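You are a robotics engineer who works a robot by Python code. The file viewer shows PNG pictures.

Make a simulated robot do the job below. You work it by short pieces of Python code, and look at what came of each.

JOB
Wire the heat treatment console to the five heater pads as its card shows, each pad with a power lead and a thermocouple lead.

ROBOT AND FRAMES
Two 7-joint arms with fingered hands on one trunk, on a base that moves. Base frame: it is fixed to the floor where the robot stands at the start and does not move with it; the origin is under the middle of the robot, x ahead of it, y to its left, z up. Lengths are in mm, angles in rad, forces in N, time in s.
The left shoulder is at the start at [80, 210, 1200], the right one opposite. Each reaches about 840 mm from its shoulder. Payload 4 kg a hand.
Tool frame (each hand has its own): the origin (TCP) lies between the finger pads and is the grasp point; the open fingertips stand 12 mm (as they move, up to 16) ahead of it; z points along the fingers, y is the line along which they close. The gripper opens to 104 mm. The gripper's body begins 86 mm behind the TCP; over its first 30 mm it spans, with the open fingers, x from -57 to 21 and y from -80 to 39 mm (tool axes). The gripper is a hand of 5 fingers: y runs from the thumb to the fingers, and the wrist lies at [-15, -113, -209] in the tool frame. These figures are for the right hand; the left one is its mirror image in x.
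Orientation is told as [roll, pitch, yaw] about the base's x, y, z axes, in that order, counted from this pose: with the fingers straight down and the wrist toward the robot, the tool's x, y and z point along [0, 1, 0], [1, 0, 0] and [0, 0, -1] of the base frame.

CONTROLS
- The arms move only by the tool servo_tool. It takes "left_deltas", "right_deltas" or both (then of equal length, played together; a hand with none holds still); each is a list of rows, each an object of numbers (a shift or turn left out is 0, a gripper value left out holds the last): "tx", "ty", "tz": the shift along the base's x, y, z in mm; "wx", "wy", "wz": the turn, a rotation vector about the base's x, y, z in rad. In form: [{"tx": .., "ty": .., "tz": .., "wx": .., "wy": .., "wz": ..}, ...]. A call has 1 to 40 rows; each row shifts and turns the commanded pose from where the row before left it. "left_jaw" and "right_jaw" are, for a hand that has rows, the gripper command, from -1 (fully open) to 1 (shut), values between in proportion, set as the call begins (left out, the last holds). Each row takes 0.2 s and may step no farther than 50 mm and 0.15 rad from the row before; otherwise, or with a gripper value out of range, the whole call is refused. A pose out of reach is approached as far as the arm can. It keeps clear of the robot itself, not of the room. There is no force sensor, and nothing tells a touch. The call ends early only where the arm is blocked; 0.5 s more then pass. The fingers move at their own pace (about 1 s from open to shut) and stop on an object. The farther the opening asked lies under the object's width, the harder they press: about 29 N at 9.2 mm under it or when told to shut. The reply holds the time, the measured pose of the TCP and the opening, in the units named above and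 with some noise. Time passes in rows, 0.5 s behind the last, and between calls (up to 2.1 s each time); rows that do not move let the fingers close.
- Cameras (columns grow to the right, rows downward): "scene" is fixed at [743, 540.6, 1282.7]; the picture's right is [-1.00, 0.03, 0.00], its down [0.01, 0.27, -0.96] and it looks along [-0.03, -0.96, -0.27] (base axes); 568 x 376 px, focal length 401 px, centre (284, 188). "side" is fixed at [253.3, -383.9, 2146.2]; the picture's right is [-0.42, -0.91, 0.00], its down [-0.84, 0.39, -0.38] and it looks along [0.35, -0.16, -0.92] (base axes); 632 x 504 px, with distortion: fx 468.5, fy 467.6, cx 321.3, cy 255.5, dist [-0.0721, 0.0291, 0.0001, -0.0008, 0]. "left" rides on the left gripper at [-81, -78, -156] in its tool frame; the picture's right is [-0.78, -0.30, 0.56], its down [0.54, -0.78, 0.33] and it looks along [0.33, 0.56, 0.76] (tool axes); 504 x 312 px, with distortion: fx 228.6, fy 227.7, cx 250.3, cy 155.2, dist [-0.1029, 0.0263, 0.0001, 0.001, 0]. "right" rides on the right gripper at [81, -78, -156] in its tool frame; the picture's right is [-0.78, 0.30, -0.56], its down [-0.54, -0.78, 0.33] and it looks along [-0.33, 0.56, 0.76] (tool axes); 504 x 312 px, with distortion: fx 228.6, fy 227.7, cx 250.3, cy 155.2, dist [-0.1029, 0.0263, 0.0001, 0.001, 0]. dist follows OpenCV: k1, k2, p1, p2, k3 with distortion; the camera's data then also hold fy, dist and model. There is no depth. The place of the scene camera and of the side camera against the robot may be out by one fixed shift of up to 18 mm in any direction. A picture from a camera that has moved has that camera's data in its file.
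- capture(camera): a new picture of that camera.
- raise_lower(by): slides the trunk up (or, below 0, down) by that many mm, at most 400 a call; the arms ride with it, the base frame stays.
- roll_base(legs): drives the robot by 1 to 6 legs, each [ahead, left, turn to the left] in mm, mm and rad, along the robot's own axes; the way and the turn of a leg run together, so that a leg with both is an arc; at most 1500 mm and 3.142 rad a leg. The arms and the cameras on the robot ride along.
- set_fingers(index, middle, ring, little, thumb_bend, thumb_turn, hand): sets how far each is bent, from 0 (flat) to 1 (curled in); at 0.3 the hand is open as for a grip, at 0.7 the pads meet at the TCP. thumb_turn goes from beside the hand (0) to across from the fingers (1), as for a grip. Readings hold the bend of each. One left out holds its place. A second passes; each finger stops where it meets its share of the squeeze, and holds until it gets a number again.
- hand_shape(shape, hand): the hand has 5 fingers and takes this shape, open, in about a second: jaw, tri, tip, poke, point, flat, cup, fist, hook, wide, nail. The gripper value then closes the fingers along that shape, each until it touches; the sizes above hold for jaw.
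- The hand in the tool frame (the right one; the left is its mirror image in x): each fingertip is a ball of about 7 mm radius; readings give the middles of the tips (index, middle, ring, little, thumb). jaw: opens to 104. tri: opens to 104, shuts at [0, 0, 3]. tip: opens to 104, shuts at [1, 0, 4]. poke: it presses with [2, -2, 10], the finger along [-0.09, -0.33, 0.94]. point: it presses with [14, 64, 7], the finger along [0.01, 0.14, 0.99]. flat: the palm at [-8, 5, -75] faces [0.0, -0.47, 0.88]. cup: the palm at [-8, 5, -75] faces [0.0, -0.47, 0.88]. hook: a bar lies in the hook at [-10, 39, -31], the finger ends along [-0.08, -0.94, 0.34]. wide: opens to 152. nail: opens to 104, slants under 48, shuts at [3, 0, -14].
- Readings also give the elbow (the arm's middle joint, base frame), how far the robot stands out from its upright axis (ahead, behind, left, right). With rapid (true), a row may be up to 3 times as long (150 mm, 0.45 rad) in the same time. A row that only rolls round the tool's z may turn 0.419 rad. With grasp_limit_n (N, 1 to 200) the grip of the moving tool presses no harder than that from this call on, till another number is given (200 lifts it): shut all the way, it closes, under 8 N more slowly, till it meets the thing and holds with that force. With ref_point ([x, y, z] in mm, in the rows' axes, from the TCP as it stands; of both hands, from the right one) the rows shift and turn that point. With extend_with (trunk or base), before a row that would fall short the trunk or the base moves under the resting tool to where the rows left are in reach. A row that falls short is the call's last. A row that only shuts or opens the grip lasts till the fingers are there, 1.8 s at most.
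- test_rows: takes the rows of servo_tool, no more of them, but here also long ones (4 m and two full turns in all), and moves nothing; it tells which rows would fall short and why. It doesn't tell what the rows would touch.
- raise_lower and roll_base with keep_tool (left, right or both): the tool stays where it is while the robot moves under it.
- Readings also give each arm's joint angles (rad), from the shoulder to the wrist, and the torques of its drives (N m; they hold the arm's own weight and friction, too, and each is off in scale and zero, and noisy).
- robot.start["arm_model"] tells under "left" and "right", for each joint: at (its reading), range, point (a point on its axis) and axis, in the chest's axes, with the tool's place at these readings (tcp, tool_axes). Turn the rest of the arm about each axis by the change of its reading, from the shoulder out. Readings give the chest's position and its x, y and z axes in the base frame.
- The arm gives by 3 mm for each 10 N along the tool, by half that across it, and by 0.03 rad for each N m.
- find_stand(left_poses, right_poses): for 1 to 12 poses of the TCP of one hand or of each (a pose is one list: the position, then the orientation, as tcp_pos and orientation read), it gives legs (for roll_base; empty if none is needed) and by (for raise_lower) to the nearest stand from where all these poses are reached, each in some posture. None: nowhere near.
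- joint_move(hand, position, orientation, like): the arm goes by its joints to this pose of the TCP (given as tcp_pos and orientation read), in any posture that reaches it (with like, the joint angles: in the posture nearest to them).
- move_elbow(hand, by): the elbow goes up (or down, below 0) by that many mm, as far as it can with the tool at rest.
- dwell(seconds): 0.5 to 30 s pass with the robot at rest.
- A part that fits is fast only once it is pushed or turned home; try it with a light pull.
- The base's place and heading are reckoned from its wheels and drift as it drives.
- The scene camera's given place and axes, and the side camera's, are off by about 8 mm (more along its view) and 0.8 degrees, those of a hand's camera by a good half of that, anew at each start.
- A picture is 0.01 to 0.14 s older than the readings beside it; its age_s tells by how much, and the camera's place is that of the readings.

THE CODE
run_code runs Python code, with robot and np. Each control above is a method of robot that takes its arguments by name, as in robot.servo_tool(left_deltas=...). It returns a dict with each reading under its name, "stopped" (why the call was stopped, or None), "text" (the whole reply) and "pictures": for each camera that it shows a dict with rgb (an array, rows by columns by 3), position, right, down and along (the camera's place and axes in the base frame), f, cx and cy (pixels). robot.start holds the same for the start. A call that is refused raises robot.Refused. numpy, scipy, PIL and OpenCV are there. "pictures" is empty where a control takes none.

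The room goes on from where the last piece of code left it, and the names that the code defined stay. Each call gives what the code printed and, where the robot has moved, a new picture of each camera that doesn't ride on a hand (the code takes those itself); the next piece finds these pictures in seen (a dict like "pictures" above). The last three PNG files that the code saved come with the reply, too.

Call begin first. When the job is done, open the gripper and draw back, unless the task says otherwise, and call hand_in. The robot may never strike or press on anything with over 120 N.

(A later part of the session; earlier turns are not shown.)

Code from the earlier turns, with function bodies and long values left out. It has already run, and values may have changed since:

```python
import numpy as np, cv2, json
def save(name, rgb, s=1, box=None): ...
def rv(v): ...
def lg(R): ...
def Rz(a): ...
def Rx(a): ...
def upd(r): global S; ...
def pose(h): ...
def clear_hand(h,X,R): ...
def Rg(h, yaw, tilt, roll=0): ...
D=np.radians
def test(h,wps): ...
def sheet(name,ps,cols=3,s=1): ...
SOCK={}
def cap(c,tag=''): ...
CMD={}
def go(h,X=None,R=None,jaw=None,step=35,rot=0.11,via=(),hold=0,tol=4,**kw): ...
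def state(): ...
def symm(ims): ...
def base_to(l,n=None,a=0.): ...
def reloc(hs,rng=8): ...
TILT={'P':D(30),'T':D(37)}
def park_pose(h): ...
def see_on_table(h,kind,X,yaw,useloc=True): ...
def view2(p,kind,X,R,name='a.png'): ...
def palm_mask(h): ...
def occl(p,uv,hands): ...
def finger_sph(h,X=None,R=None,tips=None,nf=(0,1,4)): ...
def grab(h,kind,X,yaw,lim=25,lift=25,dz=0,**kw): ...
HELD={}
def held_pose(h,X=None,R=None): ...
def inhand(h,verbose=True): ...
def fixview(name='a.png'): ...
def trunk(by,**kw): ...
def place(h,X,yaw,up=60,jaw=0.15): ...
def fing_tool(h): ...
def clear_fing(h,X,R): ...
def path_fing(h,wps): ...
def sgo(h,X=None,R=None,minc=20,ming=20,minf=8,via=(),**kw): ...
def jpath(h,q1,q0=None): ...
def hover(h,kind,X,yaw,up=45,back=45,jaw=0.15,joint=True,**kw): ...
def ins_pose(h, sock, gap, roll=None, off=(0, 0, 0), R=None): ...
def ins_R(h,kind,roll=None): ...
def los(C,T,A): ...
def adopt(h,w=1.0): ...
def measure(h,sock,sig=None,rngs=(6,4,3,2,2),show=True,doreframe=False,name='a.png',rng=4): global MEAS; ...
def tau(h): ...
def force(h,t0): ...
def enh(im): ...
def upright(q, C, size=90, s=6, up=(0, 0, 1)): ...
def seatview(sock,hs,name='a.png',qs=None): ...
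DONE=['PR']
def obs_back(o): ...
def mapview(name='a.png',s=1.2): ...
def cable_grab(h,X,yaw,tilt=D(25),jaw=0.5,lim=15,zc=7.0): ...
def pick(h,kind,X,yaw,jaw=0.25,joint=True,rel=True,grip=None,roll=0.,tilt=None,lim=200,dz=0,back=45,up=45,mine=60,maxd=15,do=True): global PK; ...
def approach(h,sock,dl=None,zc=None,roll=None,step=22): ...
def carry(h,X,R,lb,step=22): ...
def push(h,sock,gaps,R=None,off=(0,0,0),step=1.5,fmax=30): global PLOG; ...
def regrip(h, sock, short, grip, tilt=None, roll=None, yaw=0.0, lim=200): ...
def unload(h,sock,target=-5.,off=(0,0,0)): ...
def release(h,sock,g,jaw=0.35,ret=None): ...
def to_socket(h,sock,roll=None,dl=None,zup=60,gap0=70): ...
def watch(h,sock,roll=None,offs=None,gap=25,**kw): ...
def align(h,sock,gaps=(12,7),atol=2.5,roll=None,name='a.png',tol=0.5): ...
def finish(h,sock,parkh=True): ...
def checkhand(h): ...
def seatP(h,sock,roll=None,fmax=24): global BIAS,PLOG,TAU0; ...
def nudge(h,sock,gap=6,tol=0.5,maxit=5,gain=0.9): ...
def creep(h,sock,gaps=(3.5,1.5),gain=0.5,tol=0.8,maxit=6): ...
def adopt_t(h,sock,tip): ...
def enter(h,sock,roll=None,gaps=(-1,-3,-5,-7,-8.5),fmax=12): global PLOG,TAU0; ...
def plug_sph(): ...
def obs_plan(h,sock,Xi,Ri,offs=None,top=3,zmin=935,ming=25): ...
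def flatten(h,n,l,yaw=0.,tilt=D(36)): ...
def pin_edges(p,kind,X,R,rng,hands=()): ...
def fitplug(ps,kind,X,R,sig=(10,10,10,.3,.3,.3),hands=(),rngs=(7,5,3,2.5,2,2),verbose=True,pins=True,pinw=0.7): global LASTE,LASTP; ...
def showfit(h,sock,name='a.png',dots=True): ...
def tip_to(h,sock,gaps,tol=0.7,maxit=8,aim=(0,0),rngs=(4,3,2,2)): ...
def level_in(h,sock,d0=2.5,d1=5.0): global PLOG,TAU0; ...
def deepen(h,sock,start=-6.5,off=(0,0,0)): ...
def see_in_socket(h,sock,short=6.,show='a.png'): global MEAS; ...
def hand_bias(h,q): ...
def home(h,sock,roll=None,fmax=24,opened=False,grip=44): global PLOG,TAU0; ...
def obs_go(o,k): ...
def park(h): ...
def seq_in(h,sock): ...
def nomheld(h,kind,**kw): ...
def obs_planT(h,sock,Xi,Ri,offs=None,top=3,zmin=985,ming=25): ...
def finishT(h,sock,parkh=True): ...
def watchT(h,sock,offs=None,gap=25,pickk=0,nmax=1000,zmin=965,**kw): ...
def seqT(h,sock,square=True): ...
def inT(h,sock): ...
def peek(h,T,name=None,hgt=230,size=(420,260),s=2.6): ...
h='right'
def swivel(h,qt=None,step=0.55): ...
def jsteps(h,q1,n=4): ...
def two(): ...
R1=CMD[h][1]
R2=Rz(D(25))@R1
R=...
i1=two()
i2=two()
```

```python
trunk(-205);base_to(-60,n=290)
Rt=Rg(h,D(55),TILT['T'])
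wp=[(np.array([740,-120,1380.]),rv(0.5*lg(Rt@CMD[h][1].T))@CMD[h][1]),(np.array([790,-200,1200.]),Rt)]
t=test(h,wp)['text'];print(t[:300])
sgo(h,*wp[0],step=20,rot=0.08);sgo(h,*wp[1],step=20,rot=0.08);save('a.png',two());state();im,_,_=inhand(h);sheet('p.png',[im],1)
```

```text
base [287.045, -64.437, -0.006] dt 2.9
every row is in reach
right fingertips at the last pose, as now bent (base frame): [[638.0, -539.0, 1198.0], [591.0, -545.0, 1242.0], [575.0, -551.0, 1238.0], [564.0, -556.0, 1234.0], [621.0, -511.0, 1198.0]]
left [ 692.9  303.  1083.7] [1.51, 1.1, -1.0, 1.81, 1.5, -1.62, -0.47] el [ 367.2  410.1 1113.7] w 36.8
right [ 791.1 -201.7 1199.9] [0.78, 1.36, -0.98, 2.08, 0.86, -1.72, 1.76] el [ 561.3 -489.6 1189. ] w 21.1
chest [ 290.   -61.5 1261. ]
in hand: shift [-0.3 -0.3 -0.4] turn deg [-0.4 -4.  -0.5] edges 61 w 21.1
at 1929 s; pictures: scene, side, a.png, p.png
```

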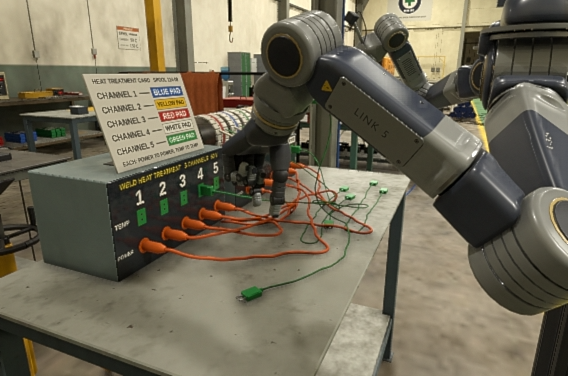

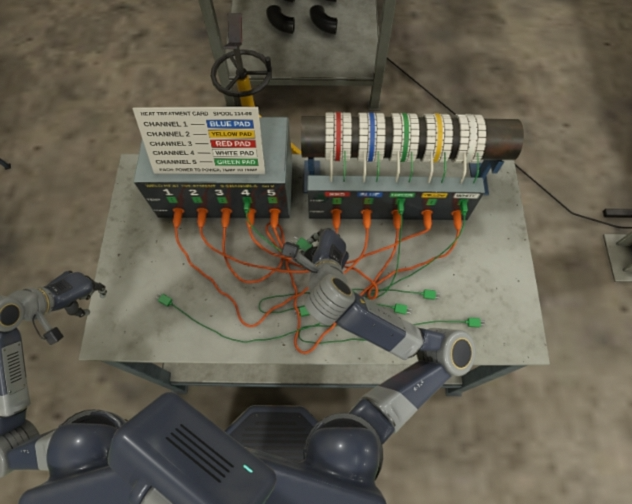

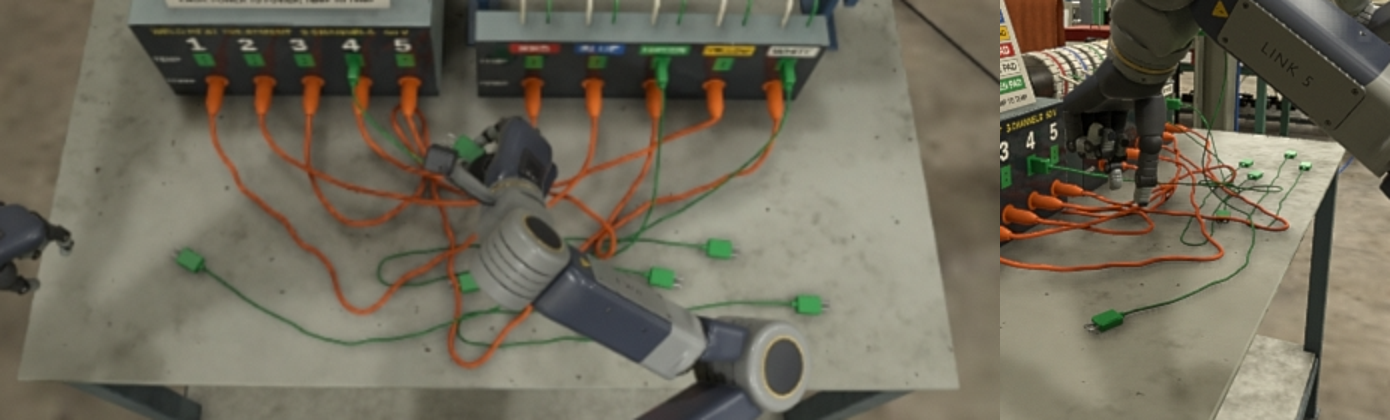

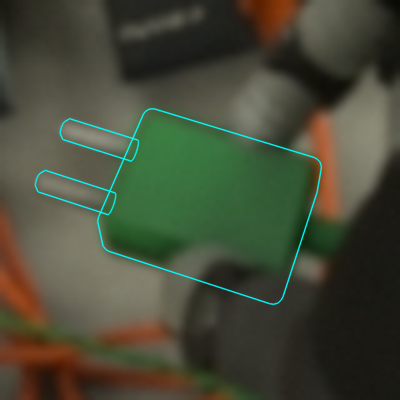

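```python
h='right';sock='TB'
X,R=ins_pose(h,sock,70)
sgo(h,(830,-230,1130),Rx(D(35))@Rg(h,D(30),TILT['T']),step=20)
carry(h,X+[-20,0,90],R,SOCK[sock][1]-30);reloc([h],rng=14);state()
X,R=ins_pose(h,sock,28);sgo(h,X+[0,0,80],R,step=10,hold=1);reloc([h],rng=8)
X,R=ins_pose(h,sock,28);sgo(h,X+[0,0,10],R,step=8,hold=2);print(pose(h)[0]-CMD[h][0])
save('p.png',cap(h)['rgb'],2);save('a.png',two())
```

```text
base [322.017, -172.718, 0.001] dt 2.6
base [317.825, -279.085, -0.005] dt 2.4
base [319.29, -395.596, -0.014] dt 2.5
loc2 right 9  med 0.12 max 0.26 [9.7 6.5 0.7] [-2.8 -1.3  7.2]
reframe [-7.5 -7.2  0. ] yaw -0.0050
left [ 735.   -21.9 1082. ] [1.5, 1.11, -1.0, 1.81, 1.51, -1.62, -0.47] el [ 407.5   87.5 1109.8] w 36.8
right [ 921.6 -358.  1065.4] [0.34, 0.72, -0.8, 1.59, 0.84, -1.18, 2.84] el [ 576.6 -674.7 1023.1] w 21.1
chest [ 329.7 -387.1 1256.5]
loc2 right 4 L4 LG H4 H5 med 0.08 max 0.15 [ 0.9 -1.4  0.6] [-2.8 -1.7  2.1]
reframe [-0.3  1.5  0.1] yaw -0.0015
[ 0.7  0.4 -0.3]
at 1948 s; pictures: scene, side, p.png, a.png
```

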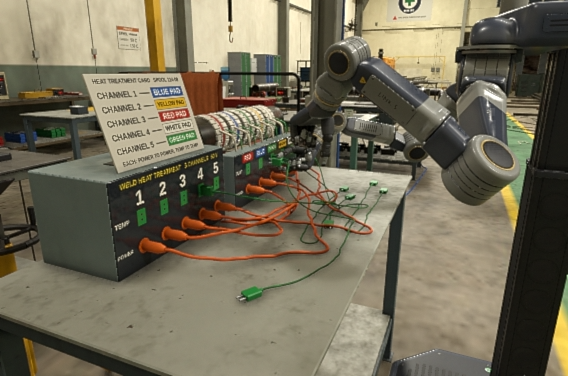

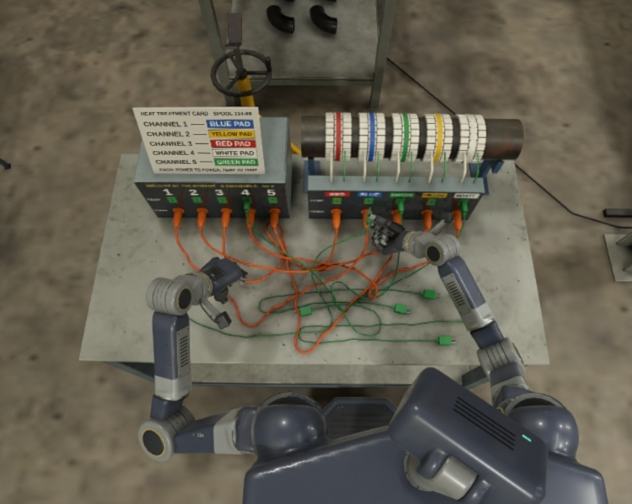

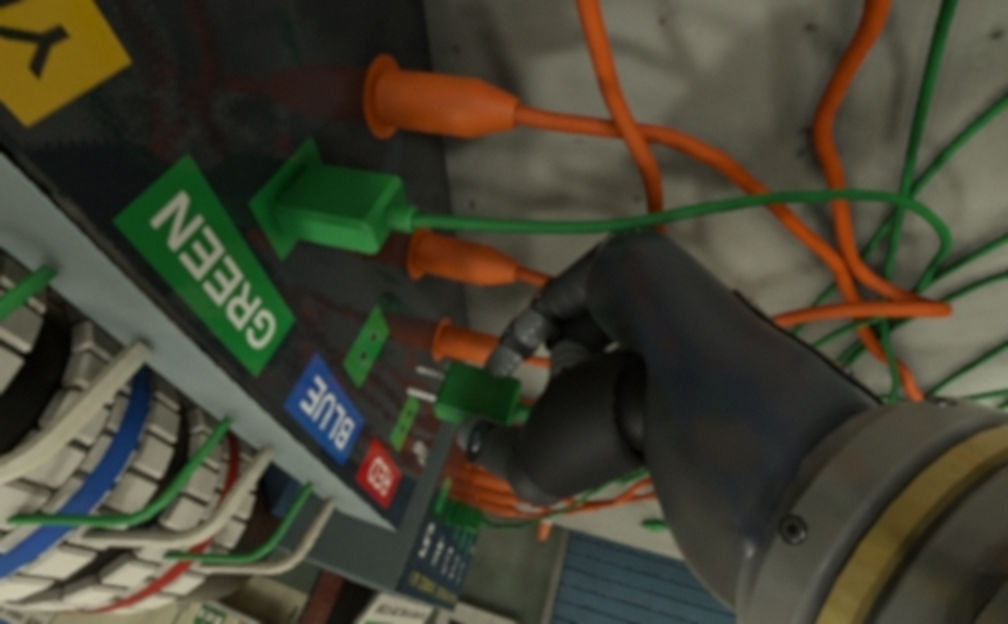

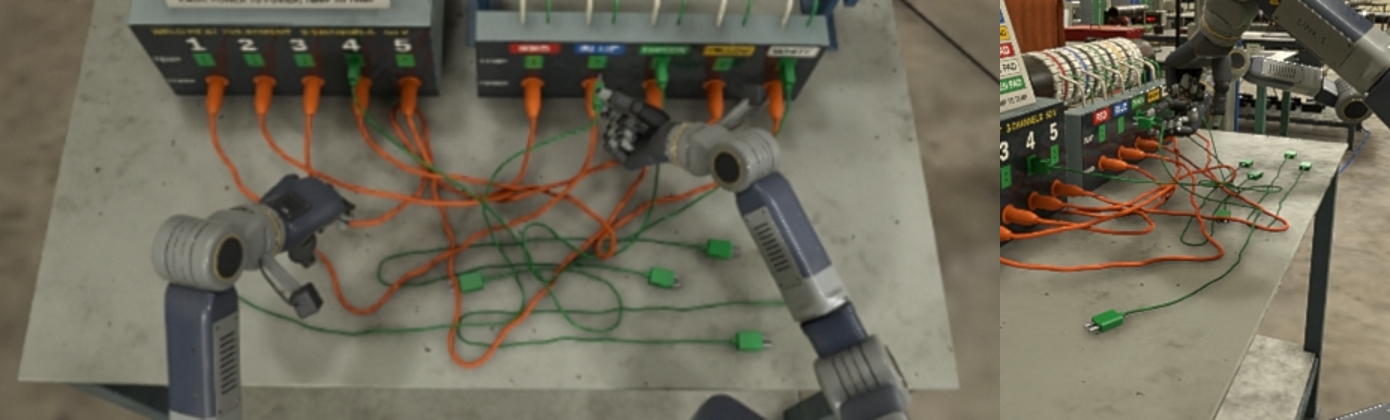

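```python
watchT(h,sock,zmin=985);sheet('p.png',MEAS['qs'],2,1.5)
```

```text
loc2 right 9  med 0.16 max 0.41 [0.4 1.5 1.4] [-2.1 -0.1  0.7]
reframe [-0.2 -1.4 -0.2] yaw -0.0005
[ 909.  -278.1 1002.8] q=[0.56, 1.11, -1.01, 0.99, 1.48, -1.44, 0.79] m=0.56 cl=101 cb=163 el=[625.0, -23.0, 1112.0] c 66 g 51 [-78. 150. 210.] (300, 70)
loc2 right 7 L5 LR TB LB LG H4 H5 med 0.12 max 0.34 [-0.2  0.   1.3] [-2.5  0.2 -1.3]
loc2 left 2 LR LB med 0.01 max 0.02 [-1.3 -1.1  0.5] [-0.4  0.5 -1.5]
reframe [-0.2  0.2 -0.2] yaw 0.0009
loc [(8, [-0.7, -1.5, -0.0]), (2, [-1.6, -0.8, 0.5])] reframe [0.2 1.6 0.1] yaw 0.0011
TIP [-26.6  -2.6   1.8] yaw -7.5 pitch 2.6 roll 2.1 hand-cmd [-0.6  0.9  0.2] edges [56, 46] w 21.1
at 1954 s; pictures: scene, side, a.png, p.png
```

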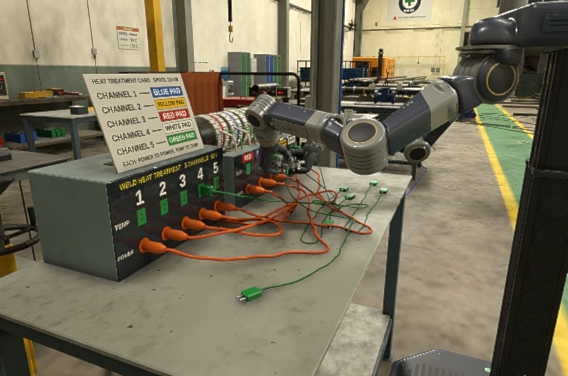

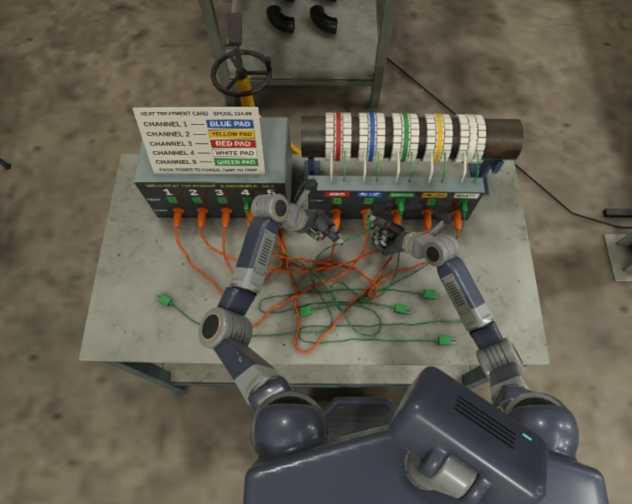

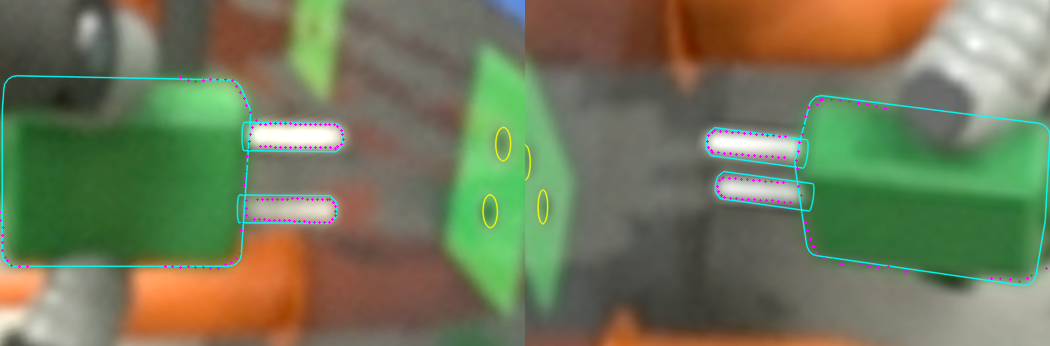

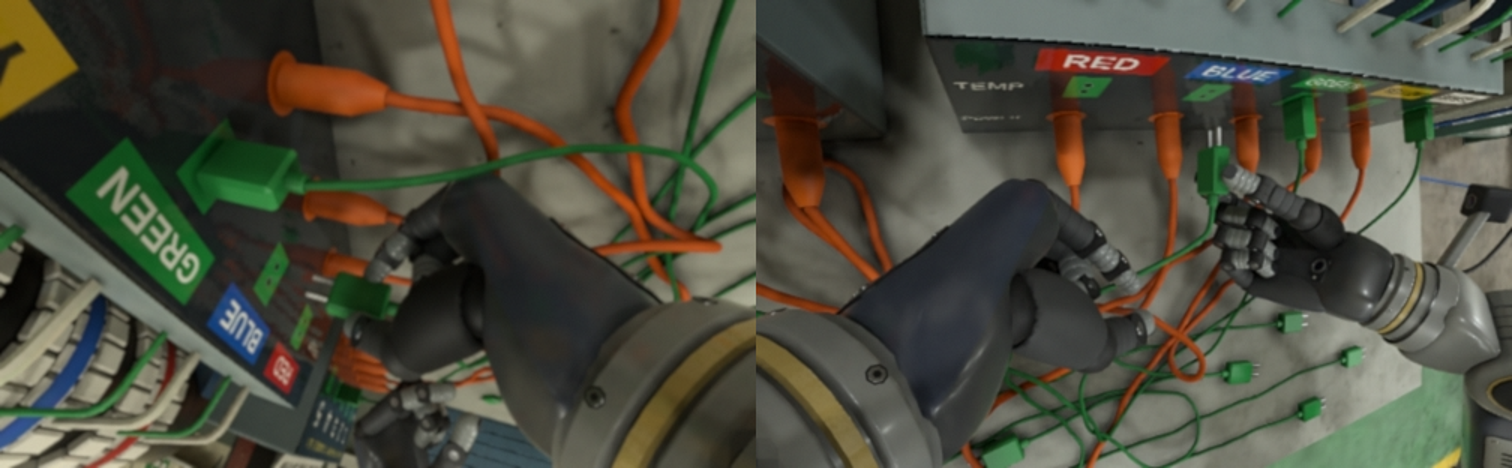

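```python
adopt(h)
for ya in(0,2,3,4):
    R=Rz(-D(ya))@ins_R(h,'T');X,_=ins_pose(h,sock,-14,R=R);print(ya,round(clear_hand(h,X,R),1),round(clear_fing(h,X,R),1))
R=Rz(-D(2.5))@ins_R(h,'T');X,_=ins_pose(h,sock,18,R=R);sgo(h,X,R,step=5,rot=0.04,hold=3,minc=3,minf=2);measure(h,sock,show=False)
tip_to(h,sock,(11,6,3),tol=0.6,maxit=5);showfit(h,sock);sheet('p.png',MEAS['qs'],2,1.5)
```

```text
0 2.5 11.9
2 8.4 12.1
3 11.4 12.2
4 14.4 12.2
loc [(4, [0.4, 0.6, 0.2]), (2, [-1.1, 0.3, 0.1])] TIP [-17.5   0.5  -0.2] yaw -2.0 pitch 0.5 roll -0.4 hand-cmd [-0.3  1.   0. ] edges [58, 46] w 21.0
loc [(4, [0.0, 0.6, 1.8]), (2, [-1.0, 0.3, 0.1])] TIP [-11.6  -0.5  -1. ] yaw -2.3 pitch -0.0 roll -0.7 hand-cmd [-0.4  1.1 -0.5] edges [59, 45] w 21.0
loc [(2, [-0.6, 0.2, 0.1]), (2, [-1.1, 0.3, 0.1])] TIP [-6.3  0.1 -1.5] yaw -0.3 pitch -1.2 roll 0.3 hand-cmd [-0.2 -0.3 -0.7] edges [59, 48] w 21.0
loc [(3, [-0.8, 0.9, 0.2]), (2, [-1.0, 0.3, 0.1])] TIP [-3.3  1.   0.3] yaw -0.3 pitch -1.9 roll -0.1 hand-cmd [-0.1  0.8  0.3] edges [56, 49] w 21.0
loc [(3, [0.5, -0.1, 0.9]), (2, [-1.0, 0.4, 0.1])] TIP [-2.7 -0.4 -0.4] yaw -1.2 pitch -1.9 roll -0.7 hand-cmd [ 0.2  0.5 -0.4] edges [57, 48] w 21.0
at 1960 s; pictures: scene, side, a.png, p.png
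```

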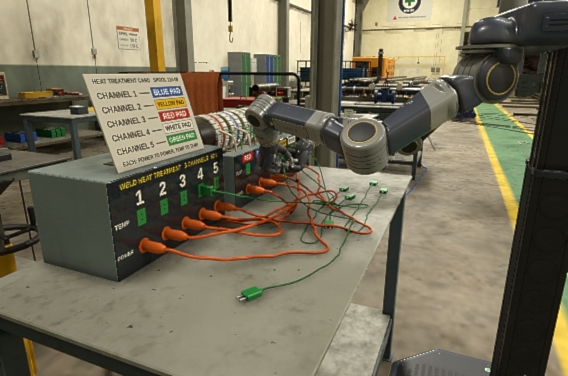

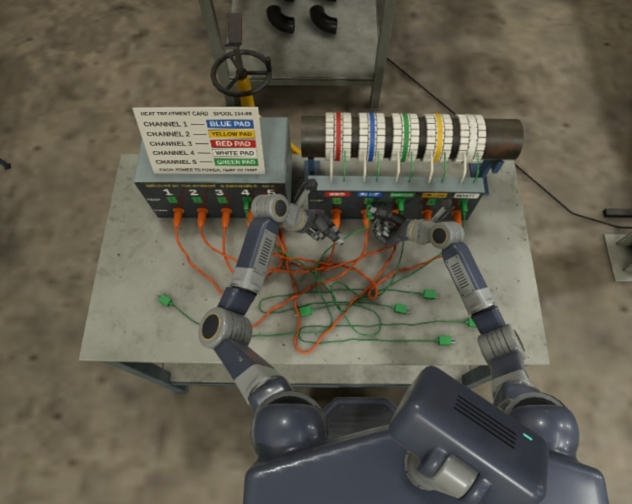

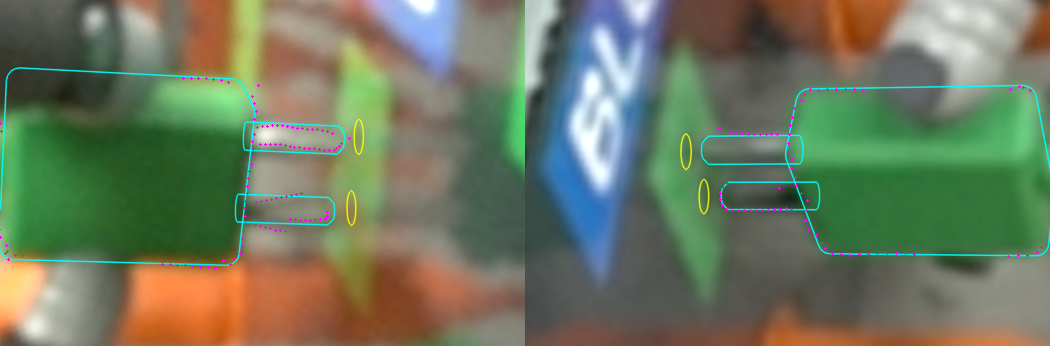

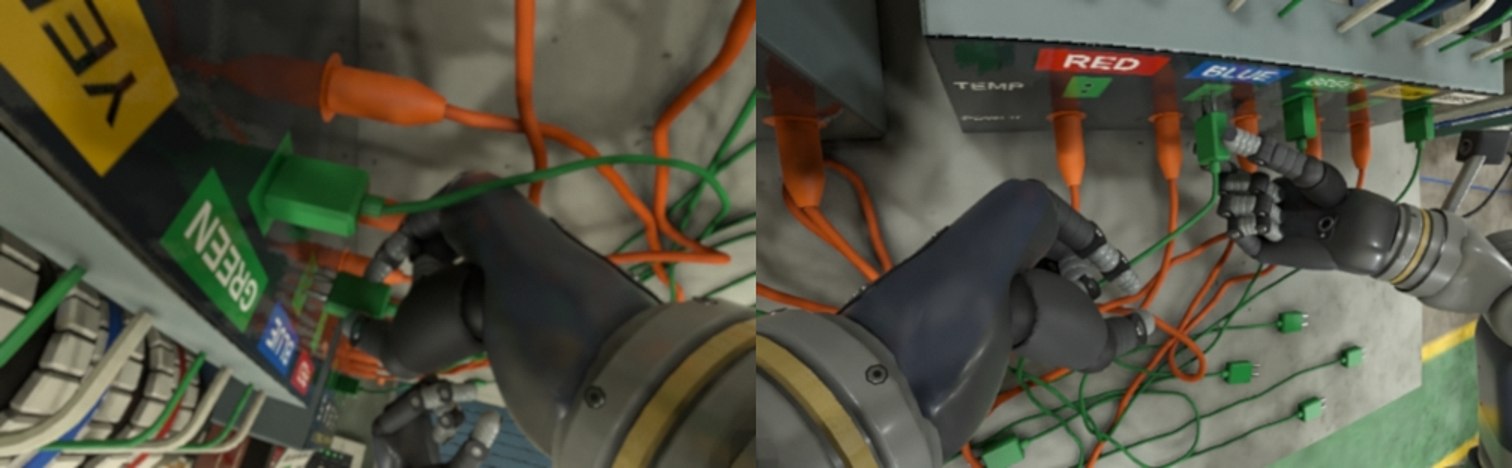

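```python
print(inT(h,sock));save('p.png',cap(h)['rgb'],2)
```

```text
depth:dev/F 0:0.1/-1(-1,1) 2:-1.5/1(-0,0) 4:-0.6/2(-0,1) 6:-1.8/3(-1,2) 8:0.3/3(-0,1) w 21.0 [[0.9, 15.4, 2.5], [-1.3, -17.5, 1.8]]
loc [(1, [-0.8, 0.3, 0.1]), (2, [-1.0, 0.3, -0.0])] TIP [ 5.6 -0.1 -0.1] yaw -1.6 pitch -1.1 roll 1.2 hand-cmd [0. 0. 0.] edges [54, 49] w 21.0
depth:dev/F 10:-2.7/3(0,1) 11:-3.9/5(0,0) 12:-2.5/5(-1,1) 14:-2.7/8(0,0) 16:-3.8/10(1,-0) 17:-4.4/7(-1,1) 18:-4.0/8(0,1) 20:-4.8/10(1,0) 22:-6.2/12(1,0) 23:-7.5/13(2,-0) 24:-7.8/15(3,-0) LIMIT w 21.5 [[0.9, 15.4, 2.5], [-2.9, -16.8, 2.2]]
in socket: face [-0.9  1.6  2.8] tail [-25.9   1.4   2.3] edges [30, 18]
True
at 1974 s; pictures: scene, side, a.png, b.png, p.png
```

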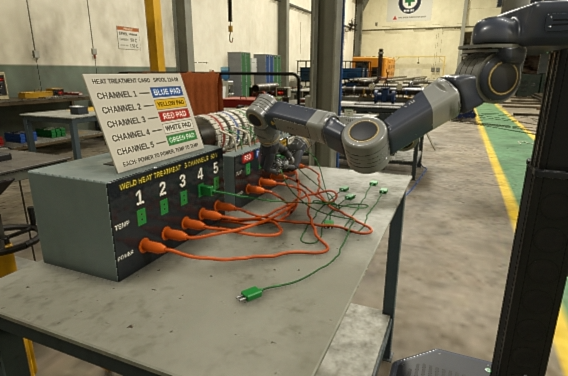

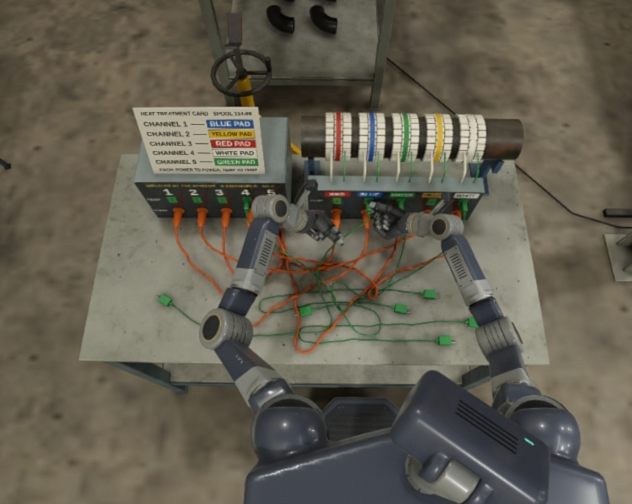

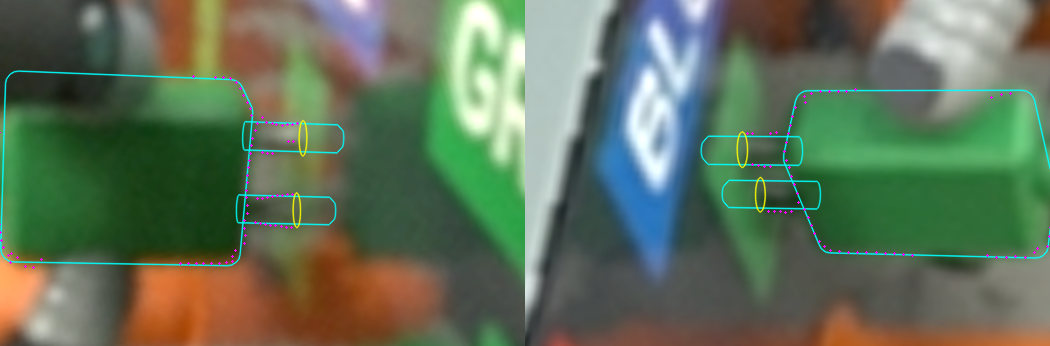

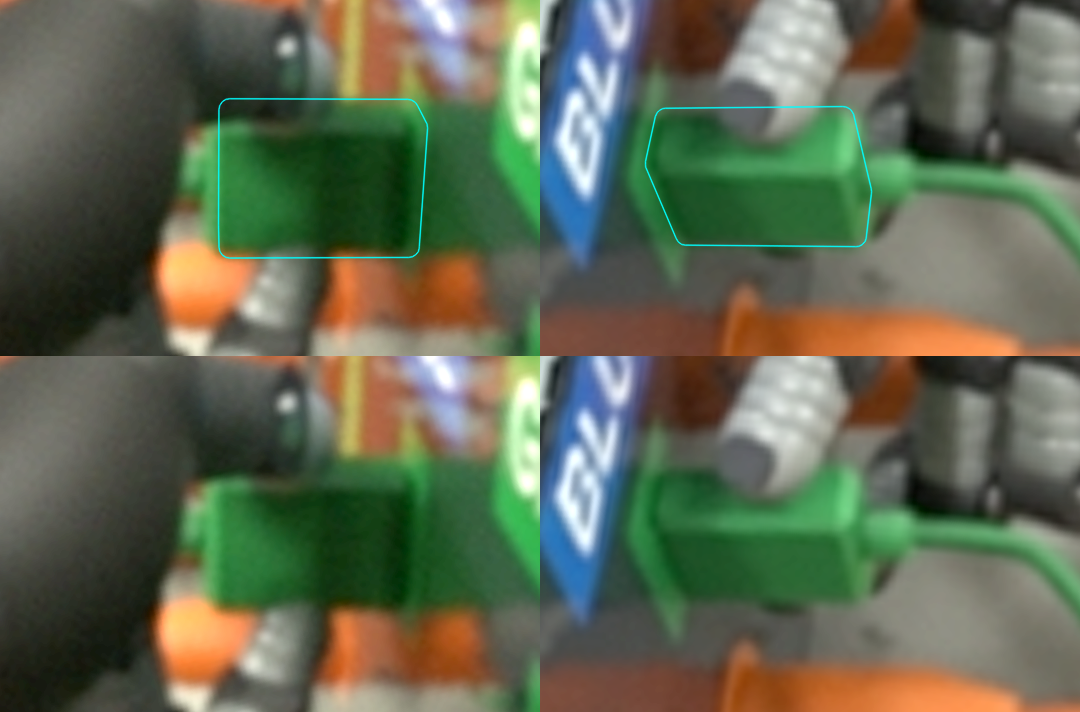

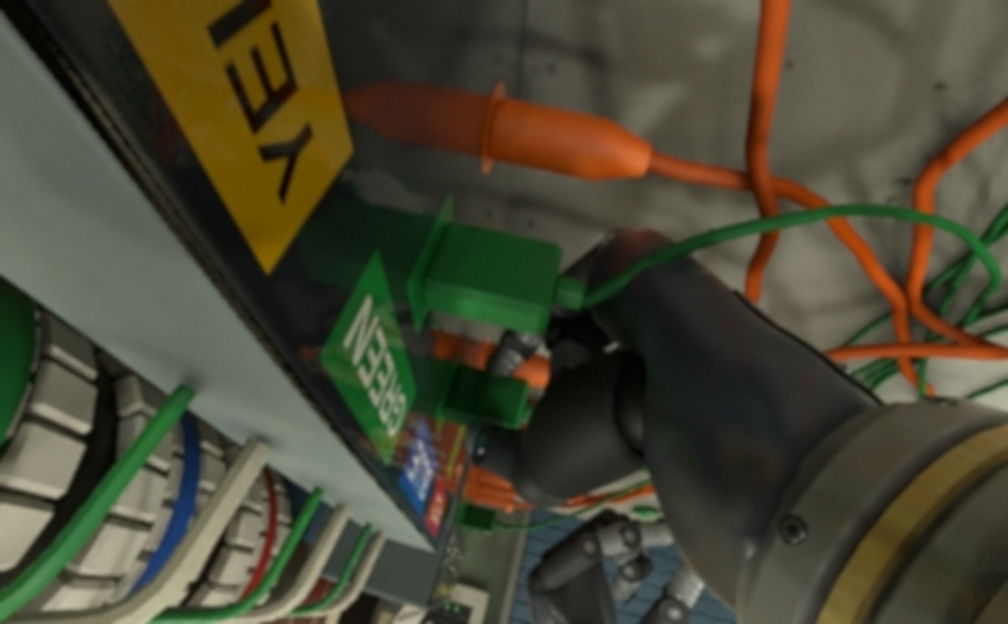

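```python
_release=release
def release(h,sock,g,jaw=0.35,ret=None):
    if sock[0]=='P': return _release(h,sock,g,jaw)
    X,_=ins_pose(h,sock,g-2,R=CMD[h][1]);go(h,X,None,step=2,tol=99);go(h,jaw=jaw,hold=4,tol=99);HELD.pop(h)
    X,R=CMD[h];go(h,X-R[:,2]*28+[-4,0,0],R,step=8);go(h,X-R[:,2]*36+[-35,0,12],R,step=12);go(h,X-R[:,2]*45+[-45,0,60],R,step=15)
finishT(h,sock);print(DONE);base_to(-520,n=290);mapview('a.png')
```

```text
pulled with 3.4 N at 12.4 dev [ 1.3  0.6 -0.8]
['PR', 'PG', 'P5', 'PW', 'P4', 'P3', 'P2', 'PY', 'PB', 'P1', 'TW', 'T4', 'TG', 'TB']
base [292.557, -519.87, -0.011] dt 2.5
at 1993 s; pictures: scene, side, b.png, a.png
```

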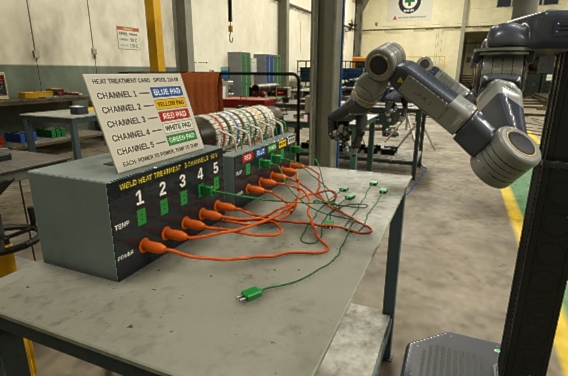

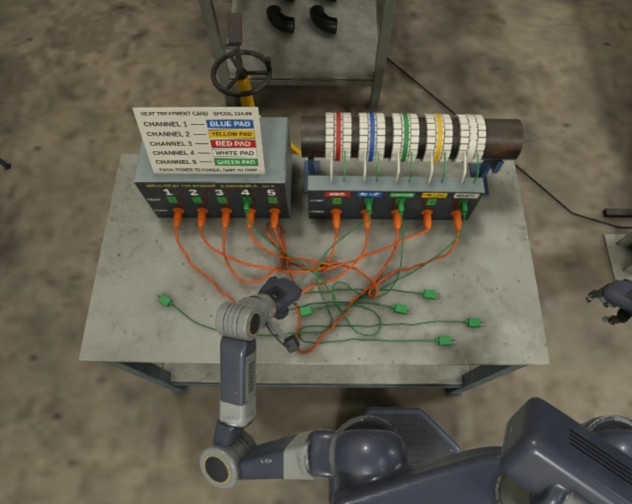

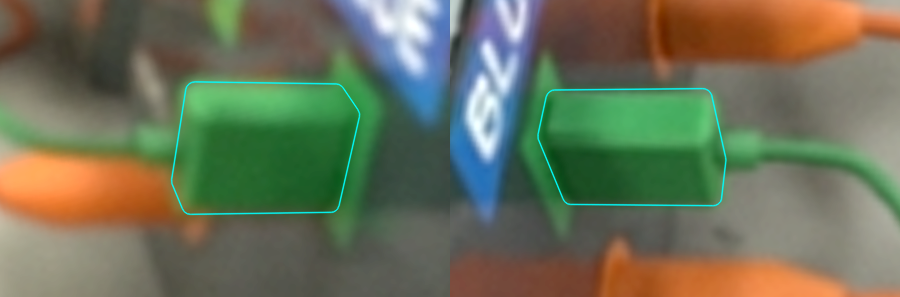

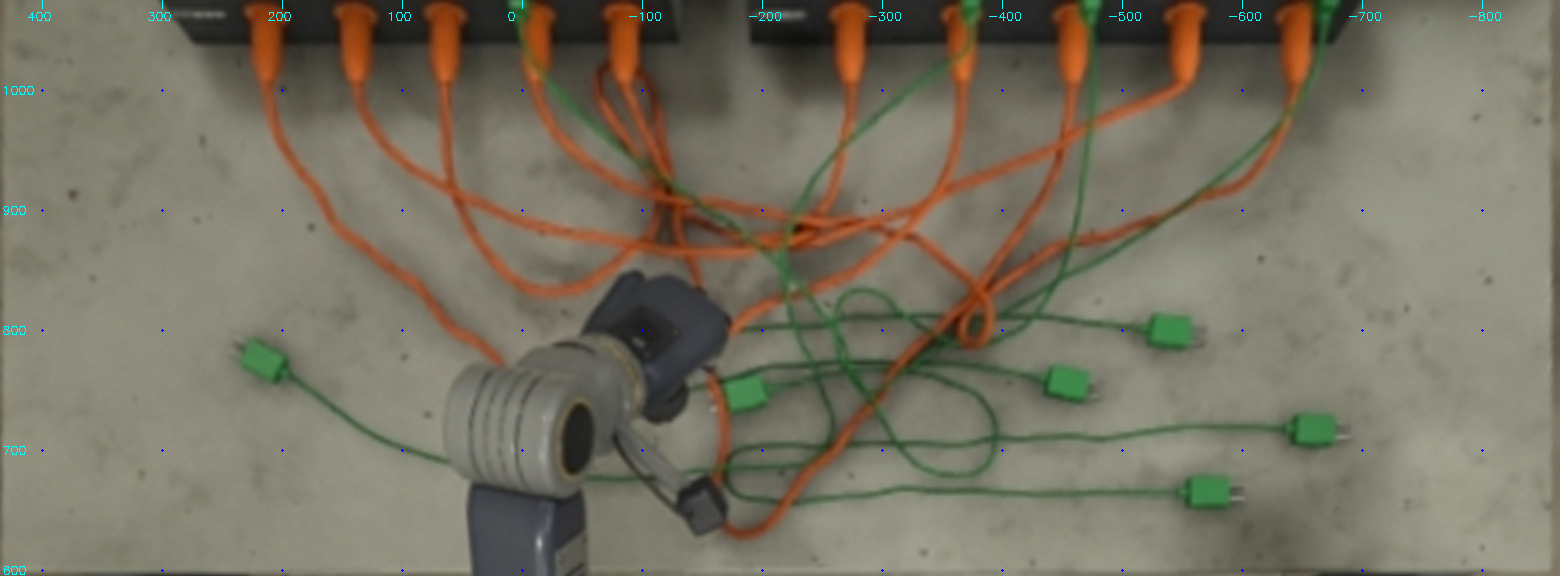

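```python
h='left';sock='TR';base_to(-640,n=300)
ok=pick(h,'T',(799,-556),D(-93),lim=25,jaw=0.28);state()
if ok: checkhand(h)
```

```text
base [299.03, -636.067, -0.004] dt 2.3
q=[0.73, 0.24, -0.58, 1.63, 0.8, -1.24, 0.02] m=0.77 cl=113 cb=40 el=[413.0, -381.0, 962.0]
loc2 left 1 TY med 0.00 max 0.00 [-0.3 -0.3 -0.5] [ 0.   0.5 -0.3]
reloc failed
loc2 left 1 TY med 0.00 max 0.00 [-0.2 -0.3 -0.4] [ 0.   0.6 -0.4]
fit [ 798.1 -556.   866.6] axis [-0.136, -0.991, -0.012] [84] [53]
yaw -97.8
down err [1.3 0.7 0.6]
width 19.1 [[-1.4, 14.7, 4.0], [9.0, -3.8, -55.8], [0.4, -19.6, 2.6]]
width 19.6 [[-1.4, 14.7, 4.0], [9.5, -3.1, -58.5], [0.4, -19.6, 2.6]]
left [ 800.1 -535.1  895. ] [0.67, 0.24, -0.62, 1.62, 0.79, -1.21, 0.03] el [ 420.3 -384.   962.3] w 19.6
right [  698.  -1013.6  1079.8] [1.51, 1.08, -0.98, 1.81, 1.49, -1.64, -0.49] el [  375.6 -1106.2  1107.3] w 36.7
chest [ 301.3 -638.8 1257.5]
in hand: shift [ 0.4 -0.7 -0.4] turn deg [ 2.6 -1.4  1. ] edges 59 w 19.6
at 2007 s; pictures: scene, side, p.png
```

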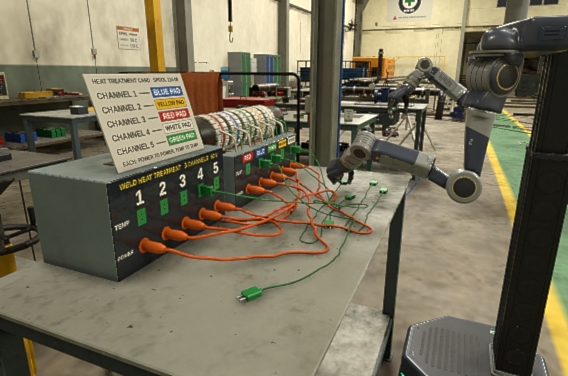

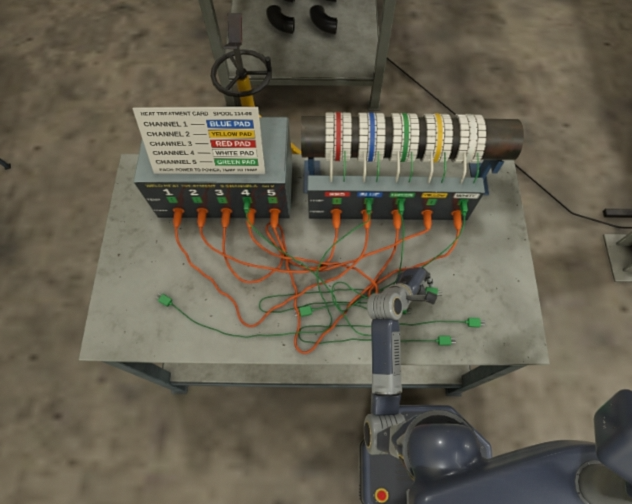

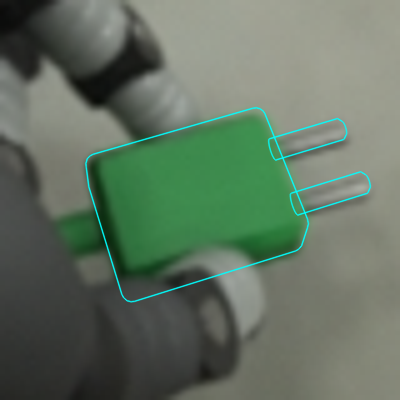

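```python
sgo(h,(800,-680,980),Rg(h,D(-90),TILT['T']),step=15);i1=two()
base_to(-850,n=300);i2=two();save('a.png',np.vstack([i1,i2]));state()
```

```text
base [301.98, -855.117, 0.0] dt 3.3
left [ 802.4 -897.6  979.3] [0.26, 0.42, -0.76, 1.78, 0.36, -1.2, 0.85] el [ 483.8 -603.8  977.6] w 19.7
right [  700.5 -1231.1  1079.9] [1.51, 1.08, -0.98, 1.82, 1.49, -1.64, -0.49] el [  375.9 -1327.6  1106.4] w 36.7
chest [ 302.8 -855.5 1257.2]
at 2013 s; pictures: scene, side, a.png
```

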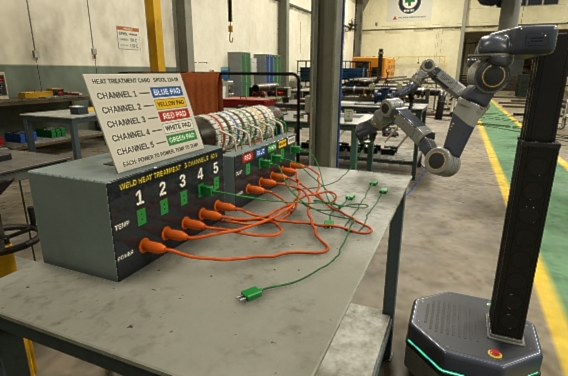

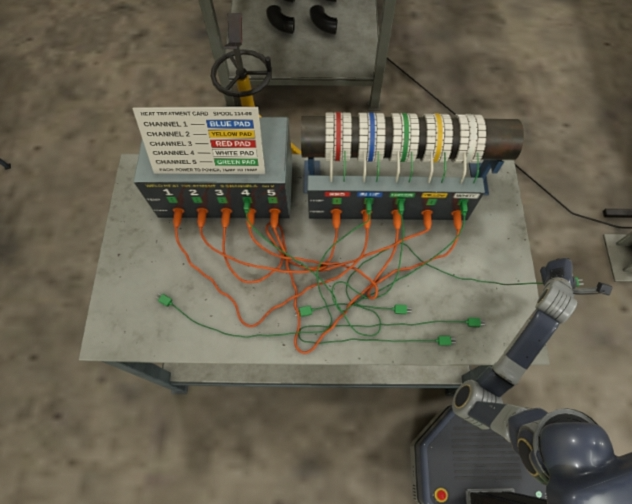

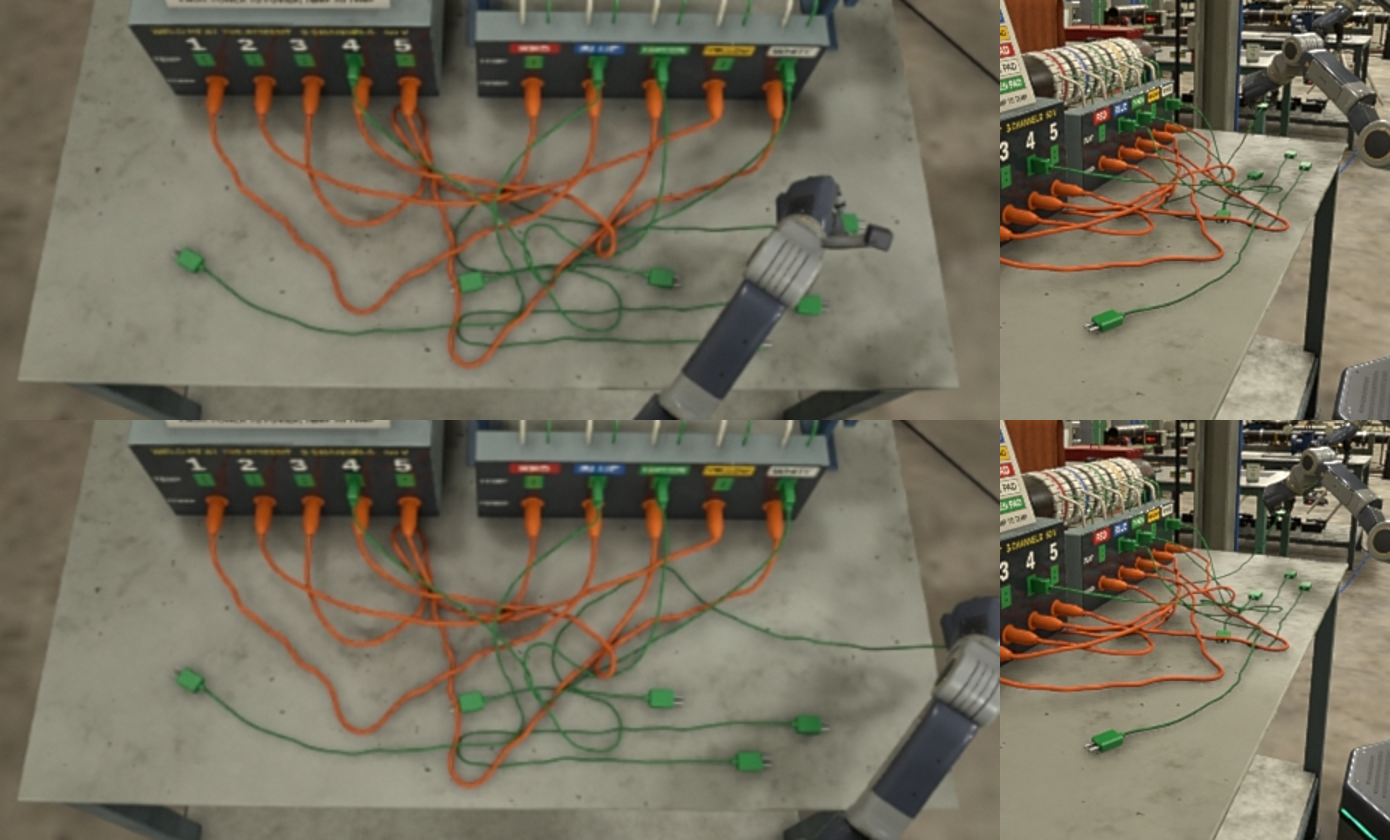

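```python
sgo(h,(740,-900,1150),Rg(h,D(-85),TILT['T']),step=15);i1=two()
trunk(200);i2=two();save('a.png',np.vstack([i1,i2]));state()
```

```text
left [ 740.8 -901.7 1349.9] [0.05, 0.86, -0.63, 2.08, 0.44, -1.83, 1.27] el [ 597.5 -625.4 1245.9] w 20.4
right [  701.7 -1233.   1279.4] [1.51, 1.08, -0.97, 1.81, 1.49, -1.65, -0.49] el [  375.1 -1323.7  1306.4] w 36.7
chest [ 303.9 -856.8 1455.7]
at 2022 s; pictures: scene, side, a.png
```

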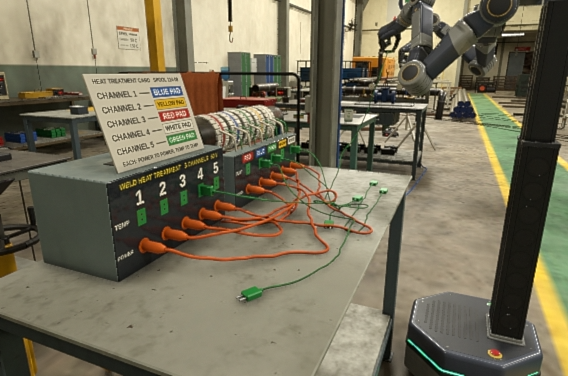

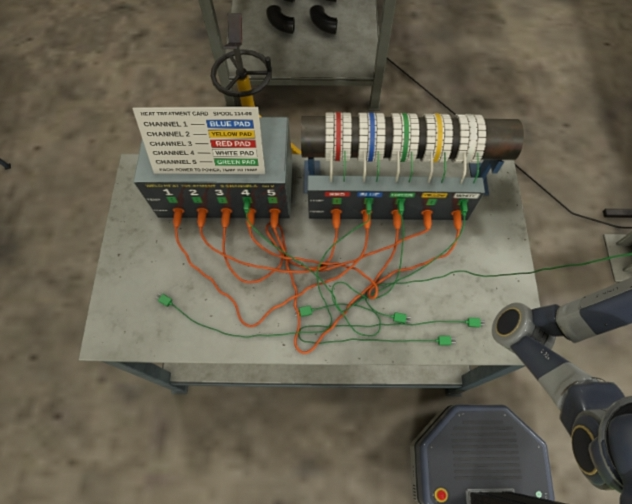

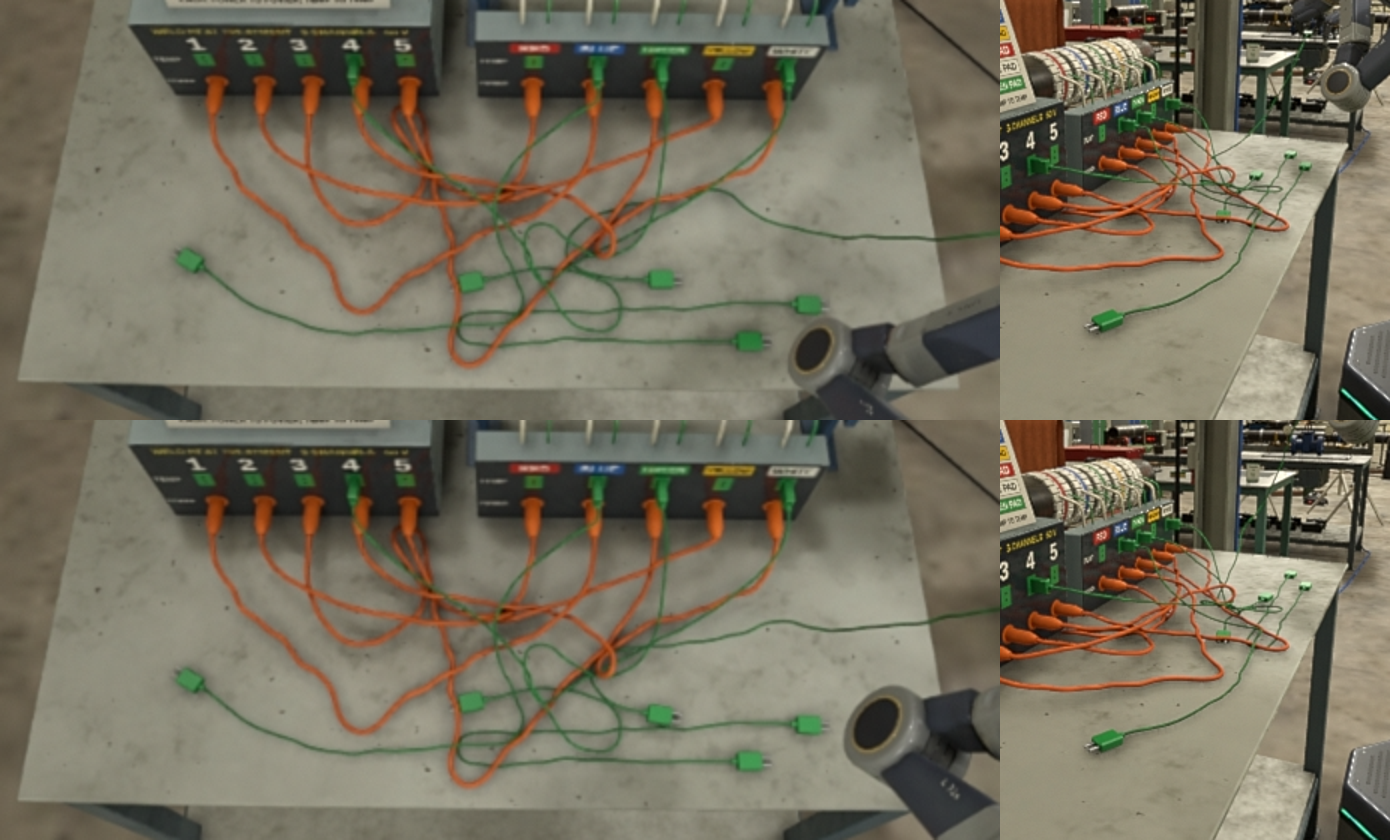

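```python
sgo(h,CMD[h][0]+[10,-60,50],step=10,hold=2);i1=two()
sgo(h,CMD[h][0]+[10,-50,50],step=10,hold=2);i2=two();save('a.png',np.vstack([i1,i2]));state()
```

```text
left [  758.9 -1011.1  1447.5] [-0.29, 1.28, -0.58, 1.67, 0.43, -1.87, 1.42] el [ 656.6 -715.9 1356.2] w 20.4
right [  700.5 -1233.6  1280.4] [1.52, 1.08, -0.98, 1.82, 1.49, -1.64, -0.49] el [  375.4 -1323.4  1307.1] w 36.7
chest [ 303.9 -858.9 1458.3]
at 2030 s; pictures: scene, side, a.png
```

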